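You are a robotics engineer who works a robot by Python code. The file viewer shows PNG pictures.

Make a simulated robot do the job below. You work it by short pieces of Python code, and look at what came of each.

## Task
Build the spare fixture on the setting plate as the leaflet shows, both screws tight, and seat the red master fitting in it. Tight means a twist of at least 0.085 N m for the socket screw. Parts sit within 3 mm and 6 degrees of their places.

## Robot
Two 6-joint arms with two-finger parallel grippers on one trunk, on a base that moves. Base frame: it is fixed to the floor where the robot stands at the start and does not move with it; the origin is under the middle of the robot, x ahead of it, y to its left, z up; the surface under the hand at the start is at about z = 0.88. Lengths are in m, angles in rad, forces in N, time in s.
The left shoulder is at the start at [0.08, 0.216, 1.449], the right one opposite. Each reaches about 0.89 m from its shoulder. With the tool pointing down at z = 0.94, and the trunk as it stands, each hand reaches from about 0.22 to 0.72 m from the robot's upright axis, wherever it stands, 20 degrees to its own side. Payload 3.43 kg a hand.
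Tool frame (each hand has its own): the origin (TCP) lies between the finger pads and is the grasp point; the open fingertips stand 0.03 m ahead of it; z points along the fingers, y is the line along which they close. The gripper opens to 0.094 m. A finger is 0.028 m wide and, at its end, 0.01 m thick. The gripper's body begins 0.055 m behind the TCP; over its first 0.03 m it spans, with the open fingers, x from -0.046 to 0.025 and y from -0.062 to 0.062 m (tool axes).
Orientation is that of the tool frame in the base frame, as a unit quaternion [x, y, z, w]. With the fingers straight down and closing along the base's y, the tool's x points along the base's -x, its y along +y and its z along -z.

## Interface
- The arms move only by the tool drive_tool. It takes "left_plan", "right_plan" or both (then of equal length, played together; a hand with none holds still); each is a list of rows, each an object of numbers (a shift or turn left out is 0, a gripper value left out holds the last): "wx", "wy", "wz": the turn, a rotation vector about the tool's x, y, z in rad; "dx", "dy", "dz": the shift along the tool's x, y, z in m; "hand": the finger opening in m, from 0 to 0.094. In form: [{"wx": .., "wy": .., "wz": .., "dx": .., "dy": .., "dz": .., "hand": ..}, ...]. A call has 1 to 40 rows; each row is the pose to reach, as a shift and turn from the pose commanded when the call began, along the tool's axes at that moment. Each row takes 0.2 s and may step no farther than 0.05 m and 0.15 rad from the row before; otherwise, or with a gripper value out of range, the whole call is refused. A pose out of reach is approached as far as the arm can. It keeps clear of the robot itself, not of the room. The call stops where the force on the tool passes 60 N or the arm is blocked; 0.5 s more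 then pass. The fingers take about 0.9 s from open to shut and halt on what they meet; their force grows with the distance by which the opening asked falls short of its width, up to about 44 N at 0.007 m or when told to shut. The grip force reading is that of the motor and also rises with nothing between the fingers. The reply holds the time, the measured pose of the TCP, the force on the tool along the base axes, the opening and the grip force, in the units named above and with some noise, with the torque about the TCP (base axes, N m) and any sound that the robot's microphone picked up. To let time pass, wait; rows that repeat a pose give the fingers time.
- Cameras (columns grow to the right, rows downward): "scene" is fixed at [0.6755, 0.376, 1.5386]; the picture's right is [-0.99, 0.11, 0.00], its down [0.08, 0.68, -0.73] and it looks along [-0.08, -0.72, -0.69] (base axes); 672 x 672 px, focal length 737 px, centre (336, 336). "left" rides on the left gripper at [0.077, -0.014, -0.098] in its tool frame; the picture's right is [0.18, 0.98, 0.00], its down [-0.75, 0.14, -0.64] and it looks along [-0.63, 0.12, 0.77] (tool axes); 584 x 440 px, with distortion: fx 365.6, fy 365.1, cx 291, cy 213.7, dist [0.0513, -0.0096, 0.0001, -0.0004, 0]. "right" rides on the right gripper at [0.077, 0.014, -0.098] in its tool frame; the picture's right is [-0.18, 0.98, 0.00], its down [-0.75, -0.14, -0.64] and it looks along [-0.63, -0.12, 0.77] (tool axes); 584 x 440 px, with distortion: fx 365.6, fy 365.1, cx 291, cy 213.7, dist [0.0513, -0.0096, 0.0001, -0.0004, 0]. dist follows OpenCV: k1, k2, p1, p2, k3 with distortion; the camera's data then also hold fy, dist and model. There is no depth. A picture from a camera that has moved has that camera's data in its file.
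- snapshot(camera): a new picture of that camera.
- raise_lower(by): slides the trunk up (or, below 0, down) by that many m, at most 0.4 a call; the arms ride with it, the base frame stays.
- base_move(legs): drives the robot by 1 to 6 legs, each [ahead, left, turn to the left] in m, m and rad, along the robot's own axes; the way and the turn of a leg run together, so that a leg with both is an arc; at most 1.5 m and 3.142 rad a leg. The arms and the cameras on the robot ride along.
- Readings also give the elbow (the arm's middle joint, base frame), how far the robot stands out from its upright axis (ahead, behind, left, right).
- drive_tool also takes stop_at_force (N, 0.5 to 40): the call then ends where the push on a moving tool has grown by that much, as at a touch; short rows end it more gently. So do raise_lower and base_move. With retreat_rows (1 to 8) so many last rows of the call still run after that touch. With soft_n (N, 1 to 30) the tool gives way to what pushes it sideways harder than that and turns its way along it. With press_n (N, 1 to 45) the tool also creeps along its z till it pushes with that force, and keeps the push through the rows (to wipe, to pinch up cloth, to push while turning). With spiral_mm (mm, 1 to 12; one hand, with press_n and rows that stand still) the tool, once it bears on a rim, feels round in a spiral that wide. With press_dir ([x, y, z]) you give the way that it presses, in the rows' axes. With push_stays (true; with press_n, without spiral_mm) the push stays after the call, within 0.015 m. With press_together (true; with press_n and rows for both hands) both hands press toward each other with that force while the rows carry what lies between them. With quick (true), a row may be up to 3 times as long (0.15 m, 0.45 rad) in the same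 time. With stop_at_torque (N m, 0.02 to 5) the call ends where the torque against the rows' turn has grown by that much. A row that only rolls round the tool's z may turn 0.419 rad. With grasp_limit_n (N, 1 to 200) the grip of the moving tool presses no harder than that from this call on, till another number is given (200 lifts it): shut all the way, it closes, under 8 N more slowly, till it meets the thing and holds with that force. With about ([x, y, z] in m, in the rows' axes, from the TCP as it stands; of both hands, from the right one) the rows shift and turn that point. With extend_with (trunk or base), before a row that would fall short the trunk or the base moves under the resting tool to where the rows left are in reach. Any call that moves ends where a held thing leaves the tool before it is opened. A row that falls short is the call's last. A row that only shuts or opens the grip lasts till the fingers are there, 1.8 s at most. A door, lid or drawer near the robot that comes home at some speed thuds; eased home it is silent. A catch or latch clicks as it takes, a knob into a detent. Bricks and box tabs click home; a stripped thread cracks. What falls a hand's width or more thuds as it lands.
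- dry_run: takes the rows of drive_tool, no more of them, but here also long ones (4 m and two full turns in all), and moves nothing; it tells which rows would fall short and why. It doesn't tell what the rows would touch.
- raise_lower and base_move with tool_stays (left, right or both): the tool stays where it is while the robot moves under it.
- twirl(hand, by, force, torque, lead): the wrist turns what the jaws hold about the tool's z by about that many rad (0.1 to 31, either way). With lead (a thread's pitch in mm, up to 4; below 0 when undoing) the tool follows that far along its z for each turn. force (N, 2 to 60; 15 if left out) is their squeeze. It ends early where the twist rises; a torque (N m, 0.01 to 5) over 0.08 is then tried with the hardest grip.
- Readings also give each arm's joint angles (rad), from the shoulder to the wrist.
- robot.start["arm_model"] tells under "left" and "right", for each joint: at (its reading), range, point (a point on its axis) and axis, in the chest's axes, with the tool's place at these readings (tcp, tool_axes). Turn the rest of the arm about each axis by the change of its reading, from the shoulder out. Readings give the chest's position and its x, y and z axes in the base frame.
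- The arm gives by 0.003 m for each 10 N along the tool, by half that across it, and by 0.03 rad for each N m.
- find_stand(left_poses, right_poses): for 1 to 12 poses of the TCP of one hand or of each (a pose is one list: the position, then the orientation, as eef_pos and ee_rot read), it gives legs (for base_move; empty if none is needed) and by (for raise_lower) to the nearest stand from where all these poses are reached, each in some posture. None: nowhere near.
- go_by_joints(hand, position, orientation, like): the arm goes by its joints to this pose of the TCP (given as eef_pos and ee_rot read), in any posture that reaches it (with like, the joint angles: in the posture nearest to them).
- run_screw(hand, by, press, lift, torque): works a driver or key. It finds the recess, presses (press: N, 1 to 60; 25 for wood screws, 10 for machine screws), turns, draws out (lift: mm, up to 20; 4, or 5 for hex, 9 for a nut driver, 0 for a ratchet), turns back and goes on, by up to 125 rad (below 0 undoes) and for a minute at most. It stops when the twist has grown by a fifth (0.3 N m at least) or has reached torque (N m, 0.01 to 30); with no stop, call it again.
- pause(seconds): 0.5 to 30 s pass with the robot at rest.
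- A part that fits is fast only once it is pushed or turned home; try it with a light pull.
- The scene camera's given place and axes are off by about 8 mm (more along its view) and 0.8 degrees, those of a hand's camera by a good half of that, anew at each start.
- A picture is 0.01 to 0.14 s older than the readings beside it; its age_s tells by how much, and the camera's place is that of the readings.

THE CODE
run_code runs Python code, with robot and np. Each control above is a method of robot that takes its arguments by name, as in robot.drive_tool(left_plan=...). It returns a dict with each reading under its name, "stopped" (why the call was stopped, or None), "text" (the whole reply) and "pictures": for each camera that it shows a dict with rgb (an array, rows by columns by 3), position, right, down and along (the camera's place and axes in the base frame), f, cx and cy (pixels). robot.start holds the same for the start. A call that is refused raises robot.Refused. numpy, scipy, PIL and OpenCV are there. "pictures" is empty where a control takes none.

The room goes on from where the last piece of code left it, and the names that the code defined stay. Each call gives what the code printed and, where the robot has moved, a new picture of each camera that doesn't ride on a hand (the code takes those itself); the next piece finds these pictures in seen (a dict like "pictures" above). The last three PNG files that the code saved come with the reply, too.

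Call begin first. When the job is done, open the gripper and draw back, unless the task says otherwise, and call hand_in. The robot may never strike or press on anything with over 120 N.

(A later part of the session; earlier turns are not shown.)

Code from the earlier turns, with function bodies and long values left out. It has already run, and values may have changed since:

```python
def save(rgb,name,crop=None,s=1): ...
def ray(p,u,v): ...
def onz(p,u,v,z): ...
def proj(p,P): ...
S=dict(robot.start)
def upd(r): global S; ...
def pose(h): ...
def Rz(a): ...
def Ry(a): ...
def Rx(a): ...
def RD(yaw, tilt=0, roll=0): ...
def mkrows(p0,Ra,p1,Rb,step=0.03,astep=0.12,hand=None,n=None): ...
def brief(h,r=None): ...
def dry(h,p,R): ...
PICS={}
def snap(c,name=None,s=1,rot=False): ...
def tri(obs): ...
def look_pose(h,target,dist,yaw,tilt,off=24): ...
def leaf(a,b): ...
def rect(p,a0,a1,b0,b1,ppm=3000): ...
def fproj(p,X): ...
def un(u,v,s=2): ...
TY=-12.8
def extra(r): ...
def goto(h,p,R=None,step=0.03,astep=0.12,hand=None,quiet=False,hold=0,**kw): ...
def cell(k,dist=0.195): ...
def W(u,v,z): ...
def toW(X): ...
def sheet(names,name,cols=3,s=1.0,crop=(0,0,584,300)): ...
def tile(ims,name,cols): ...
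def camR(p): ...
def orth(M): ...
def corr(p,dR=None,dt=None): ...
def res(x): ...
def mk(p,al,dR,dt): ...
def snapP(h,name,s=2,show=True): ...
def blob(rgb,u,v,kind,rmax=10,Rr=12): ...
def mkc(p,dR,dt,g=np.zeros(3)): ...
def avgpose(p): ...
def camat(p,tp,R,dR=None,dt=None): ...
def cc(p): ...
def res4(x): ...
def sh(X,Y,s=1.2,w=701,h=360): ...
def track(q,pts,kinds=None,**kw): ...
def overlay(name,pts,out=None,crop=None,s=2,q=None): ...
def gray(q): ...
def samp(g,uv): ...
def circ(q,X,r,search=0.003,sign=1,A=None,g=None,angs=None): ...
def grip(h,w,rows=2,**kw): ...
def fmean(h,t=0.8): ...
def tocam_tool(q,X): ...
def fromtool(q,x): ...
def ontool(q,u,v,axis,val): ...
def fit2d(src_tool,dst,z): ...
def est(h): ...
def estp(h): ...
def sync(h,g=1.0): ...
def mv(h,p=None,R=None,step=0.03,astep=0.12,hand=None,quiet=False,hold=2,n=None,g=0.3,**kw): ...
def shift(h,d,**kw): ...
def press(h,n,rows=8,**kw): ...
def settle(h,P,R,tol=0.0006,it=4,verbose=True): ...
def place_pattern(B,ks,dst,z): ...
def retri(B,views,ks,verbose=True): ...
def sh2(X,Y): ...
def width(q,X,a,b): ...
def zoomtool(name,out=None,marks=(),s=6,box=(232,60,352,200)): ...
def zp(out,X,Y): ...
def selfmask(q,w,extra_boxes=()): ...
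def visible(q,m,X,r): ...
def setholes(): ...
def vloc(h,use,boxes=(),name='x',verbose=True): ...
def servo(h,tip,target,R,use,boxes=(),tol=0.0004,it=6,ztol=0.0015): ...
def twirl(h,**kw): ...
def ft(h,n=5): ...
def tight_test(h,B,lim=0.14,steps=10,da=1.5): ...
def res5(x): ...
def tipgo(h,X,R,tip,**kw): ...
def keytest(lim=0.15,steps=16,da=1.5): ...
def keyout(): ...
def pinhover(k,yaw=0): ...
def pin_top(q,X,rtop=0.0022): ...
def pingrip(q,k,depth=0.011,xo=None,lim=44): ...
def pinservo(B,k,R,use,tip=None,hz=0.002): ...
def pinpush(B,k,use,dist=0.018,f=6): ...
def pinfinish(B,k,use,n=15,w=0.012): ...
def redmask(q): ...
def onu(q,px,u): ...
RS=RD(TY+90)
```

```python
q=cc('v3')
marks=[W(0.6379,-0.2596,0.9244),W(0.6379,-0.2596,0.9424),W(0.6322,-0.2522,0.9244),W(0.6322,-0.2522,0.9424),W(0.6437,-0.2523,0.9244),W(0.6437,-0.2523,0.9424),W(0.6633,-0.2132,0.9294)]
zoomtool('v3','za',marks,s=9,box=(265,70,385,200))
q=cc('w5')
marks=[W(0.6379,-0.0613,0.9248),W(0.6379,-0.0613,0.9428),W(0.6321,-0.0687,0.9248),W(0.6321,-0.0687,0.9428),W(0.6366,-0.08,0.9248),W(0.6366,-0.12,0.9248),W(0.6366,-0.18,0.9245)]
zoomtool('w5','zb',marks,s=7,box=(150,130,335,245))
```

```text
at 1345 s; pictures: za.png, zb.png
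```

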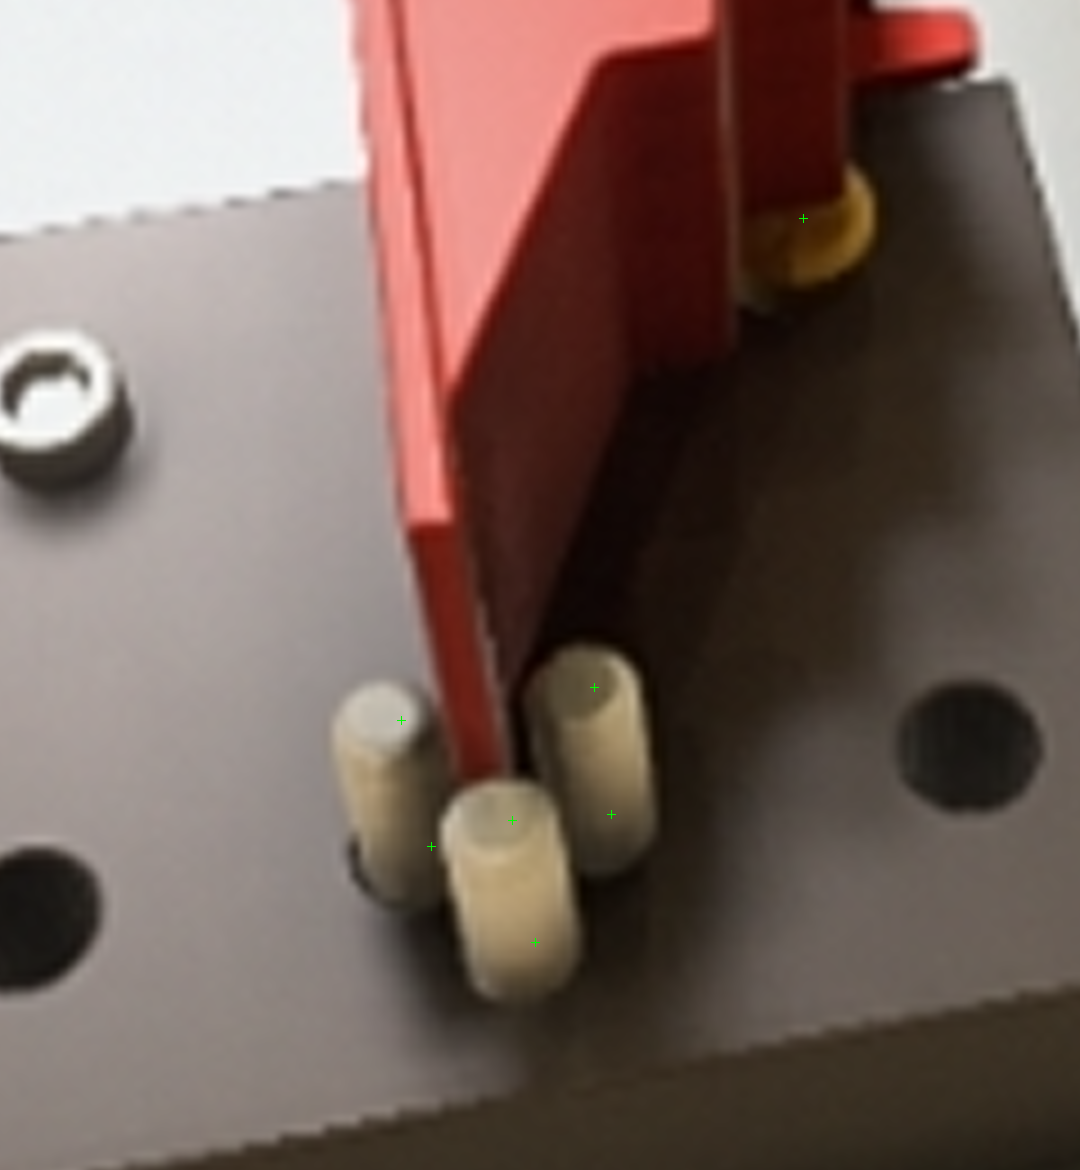

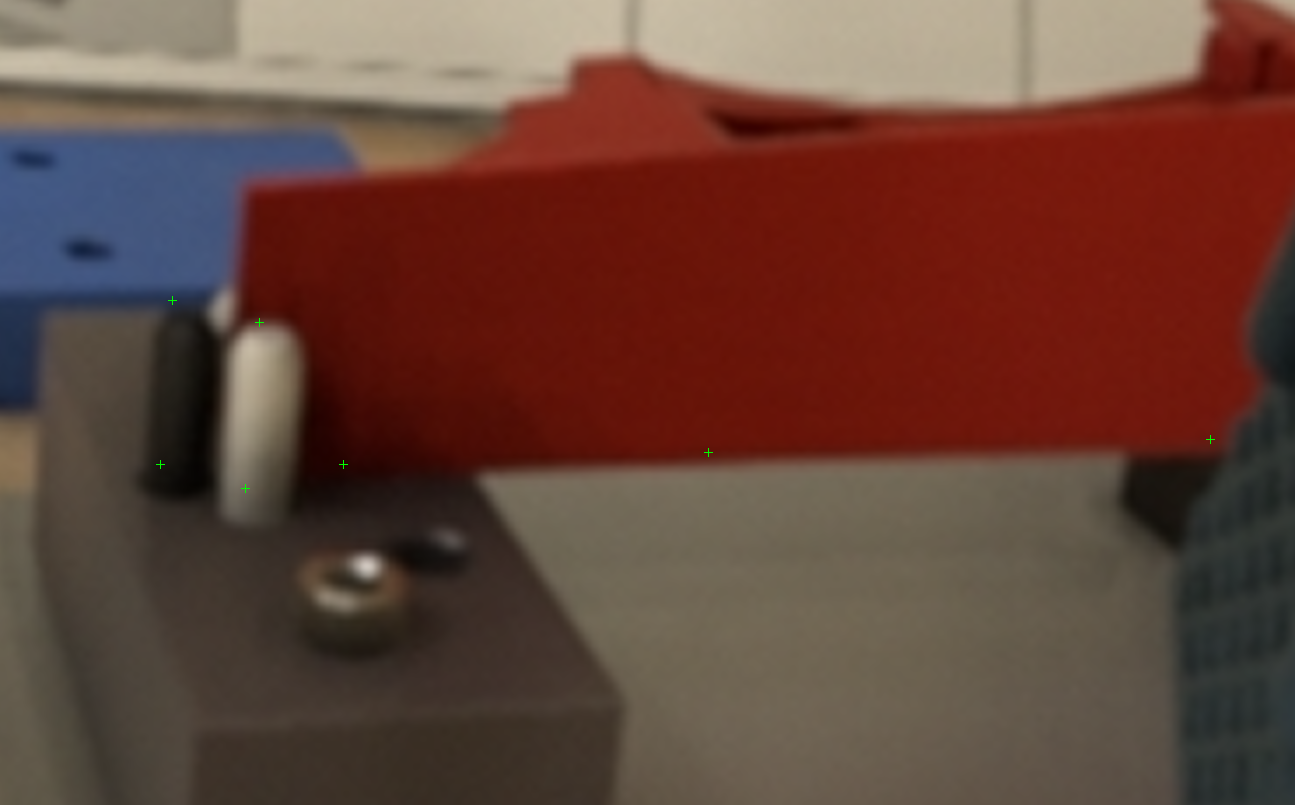

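```python
mv('left',W(0.53,0.03,1.04),RD(TY-10,25),step=0.015)
mv('left',np.array([0.53,0.17,1.11]),RD(0,35),step=0.02)
for P,R in [(W(0.66,-0.17,1.10),RD(TY,15)),(W(0.68,-0.165,1.08),RD(TY,10)),(W(0.70,-0.165,1.05),RD(TY,3))]:
    q=camat(PICS['v3'],P,R)
    print(toW(P),np.round(fproj(q,[W(0.638,-0.06,0.94),W(0.638,-0.26,0.94),W(0.68,-0.16,0.95),W(0.60,-0.16,0.92)])).tolist())
    dry('right',P,R)
```

```text
left t=1346.9 p [ 0.5236 -0.0863  1.0392] ypr [-22.79 -24.77  -0.08] F [0.8, 0.4, -0.1] T [0.03, 0.02, 0.0] w 0.0937 gf 0.0 stop: None
left t=1350.2 p [0.5321 0.1703 1.1125] ypr [  0.08 -35.17  -0.27] F [0.2, -0.9, -0.1] T [0.0, 0.0, 0.02] w 0.0937 gf 0.0 stop: None
[ 0.66 -0.17  1.1 ] [[495.0, -124.0], [114.0, -29.0], [305.0, 20.0], [275.0, -188.0]]
every row is in reach
[ 0.68  -0.165  1.08 ] [[502.0, -132.0], [89.0, -29.0], [297.0, 26.0], [262.0, -198.0]]
every row is in reach
[ 0.7   -0.165  1.05 ] [[530.0, -143.0], [65.0, -28.0], [297.0, 35.0], [259.0, -208.0]]
every row is in reach
at 1350 s; pictures: scene
```

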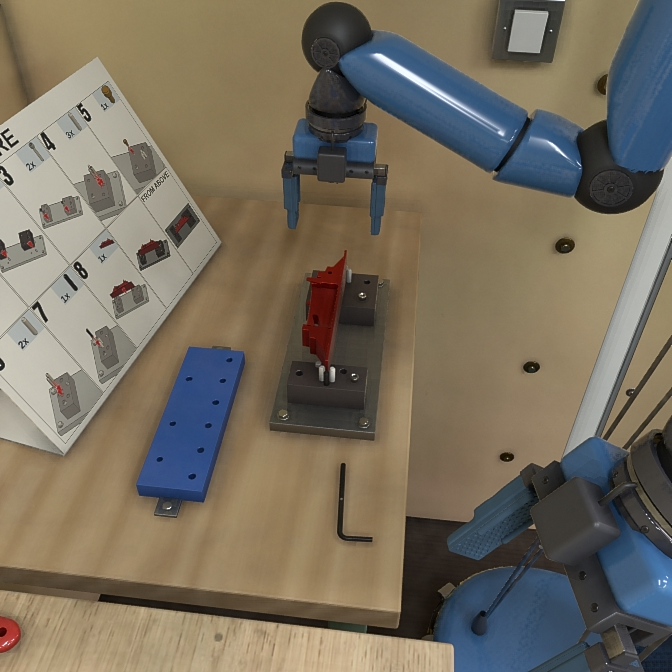

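```python
P,R=W(0.575,-0.17,1.09),RD(TY,12)
q=camat(PICS['v3'],P,R)
print(np.round(fproj(q,[W(0.638,-0.06,0.94),W(0.638,-0.26,0.94),W(0.68,-0.16,0.95),W(0.60,-0.16,0.92)])).tolist())
r=dry('right',P,R)
if 'every row' in r['text']:
    mv('right',P,R,step=0.012,astep=0.08)
    snapP('right','v4')
```

```text
[[463.0, 66.0], [183.0, 118.0], [324.0, 147.0], [306.0, 27.0]]
every row is in reach
right t=1354.8 p [ 0.5241 -0.2947  1.0928] ypr [-12.92 -12.03  -0.14] F [-0.1, -0.2, -0.1] T [0.0, 0.01, 0.01] w 0.094 gf 0.1 stop: None
at 1355 s; pictures: scene, v4.png
```

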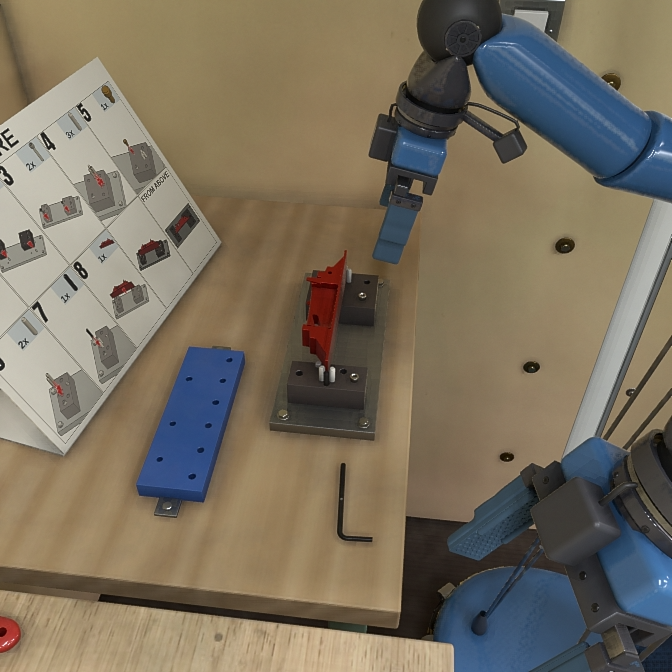

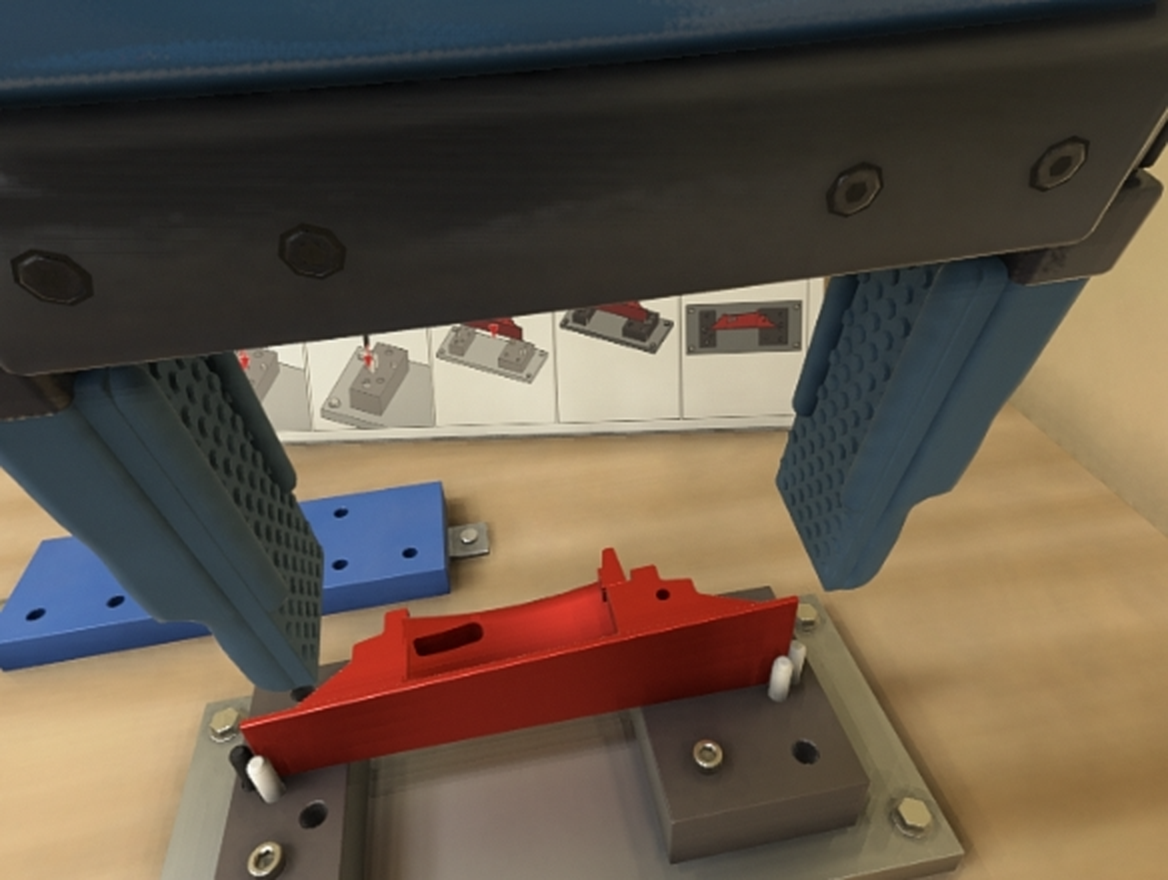

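```python
P,R=W(0.54,-0.19,1.13),RD(TY,22)
r=dry('right',P,R)
if 'every row' in r['text']: mv('right',P,R,step=0.012,astep=0.08)
upd(robot.pause(seconds=2))
snapP('scene','sc_end',show=False)
a=robot.start['pictures']['scene']['rgb'];b=PICS['sc_end']['rgb']
save(np.hstack([a,b]),'cmp',None,1.3)
brief('right');brief('left')
```

```text
right hand would fall short: row 2 (row 2: joint 3 at its end (1 is at the shoulder); short by 0.026 m and 0.07 rad; no clear posture reaches the last pose from here; it does with the base -0.071 m ahead and 0.071 to the left; it does with the tool turned by [-0.419, -0.279, -0.14] rad about the base axes; with extend_with the robot looks for a place from which the rows are in reach)
right t=1356.8 p [ 0.5242 -0.2948  1.0927] ypr [-12.82 -12.02  -0.04] F [-0.9, 0.2, -0.3] T [0.01, -0.04, 0.01] w 0.094 gf 0.1 stop: None
left t=1356.8 p [0.5319 0.1703 1.1124] ypr [  0.18 -35.17  -0.18] F [0.9, 0.1, -0.1] T [0.02, -0.02, 0.01] w 0.0937 gf 0.1 stop: None
at 1357 s; pictures: scene, cmp.png
```

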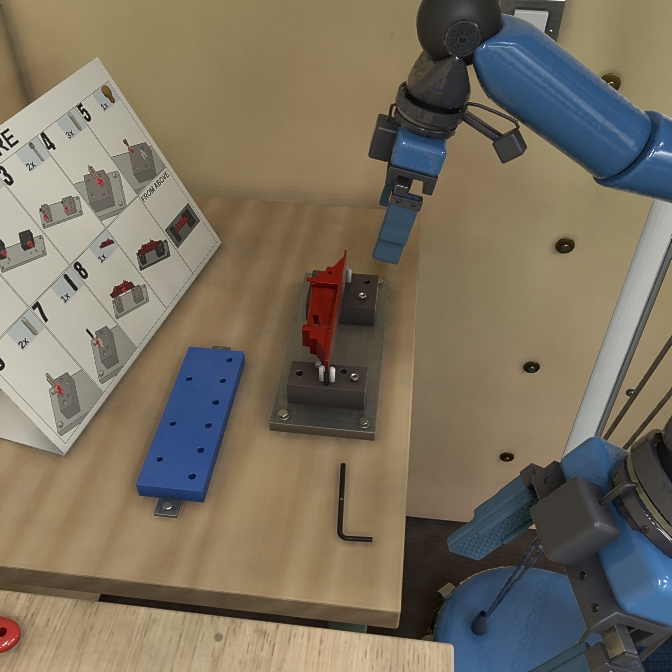

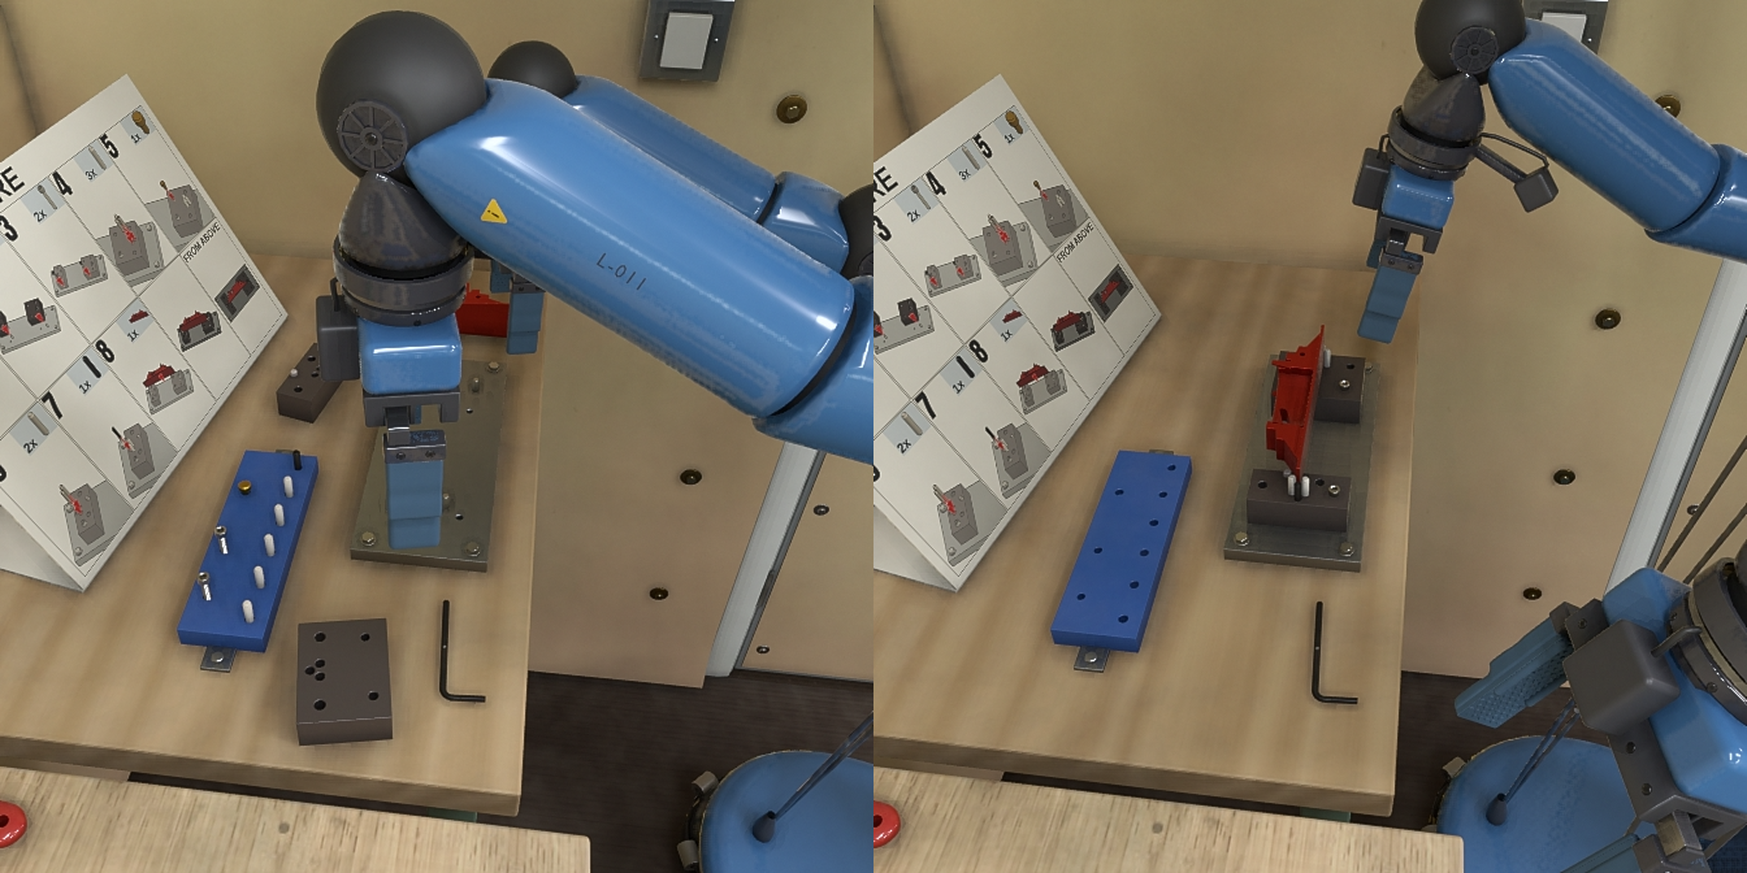

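```python
for P,R in [(W(0.61,-0.18,1.17),RD(TY,32)),(W(0.62,-0.18,1.15),RD(TY,28)),(W(0.60,-0.18,1.13),RD(TY,22))]:
    r=dry('right',P,R)
    if 'every row' in r['text']:
        mv('right',P,R,step=0.012,astep=0.08);break
upd(robot.pause(seconds=1))
snapP('scene','sc_end',show=False)
save(PICS['sc_end']['rgb'],'sc_end',(250,230,410,450),5)
```

```text
right hand would fall short: row 2, 3 (row 2: joint 3 at its end (1 is at the shoulder); short by 0.004 m and 0.017 rad; no clear posture reaches the last pose from here; it does with the base 0.0 m ahead and 0.1 to the left; it does with the tool turned by [-0.436, 0.105, -0.279] rad about the base axes; with extend_with the robot looks for a place from which the rows are in reach)
every row is in reach
right t=1358.7 p [ 0.5634 -0.3119  1.1504] ypr [-13.01 -27.6    0.  ] F [-0.1, -0.6, 0.2] T [0.04, -0.02, 0.04] w 0.094 gf 0.0 stop: None
at 1360 s; pictures: scene, sc_end.png
```

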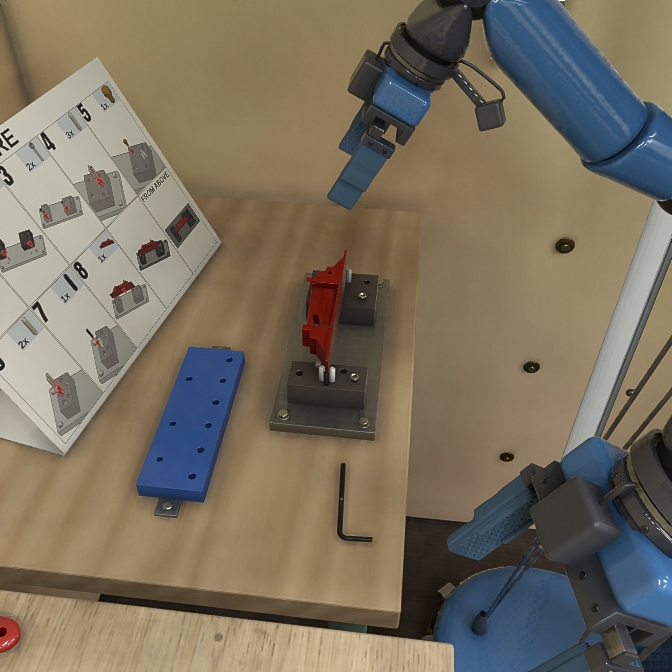

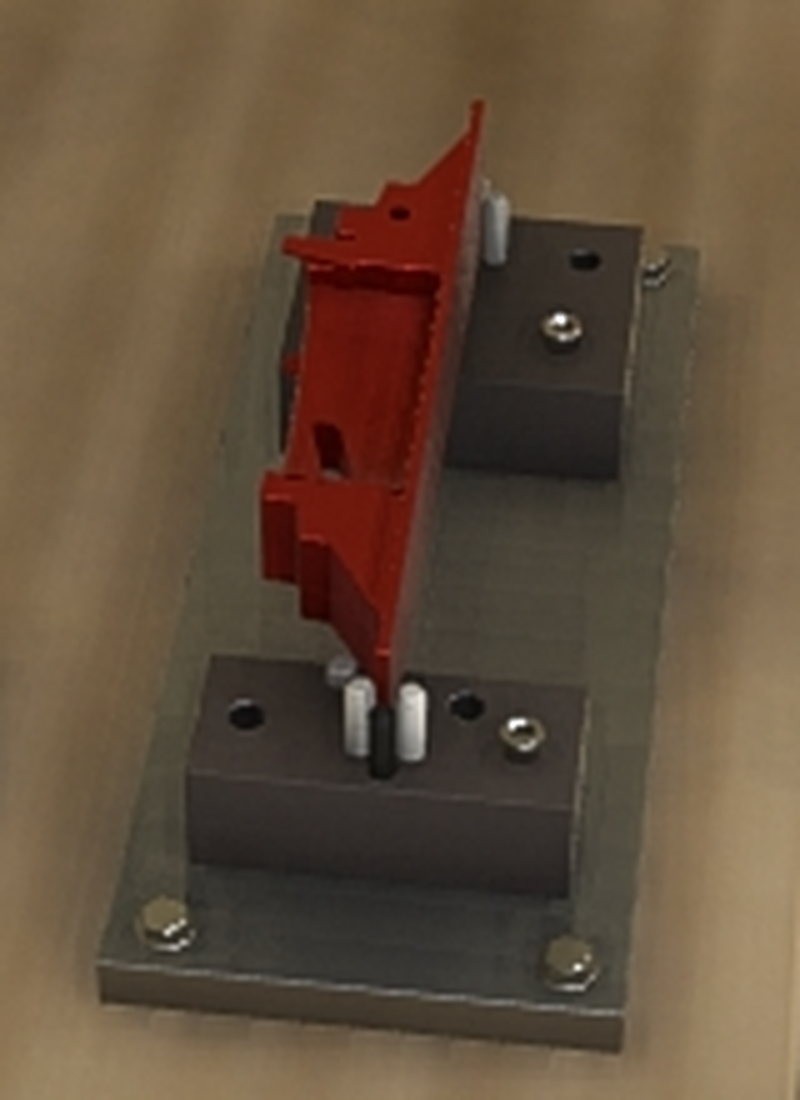

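Request:
hand_in()

```text
Handed in.
```

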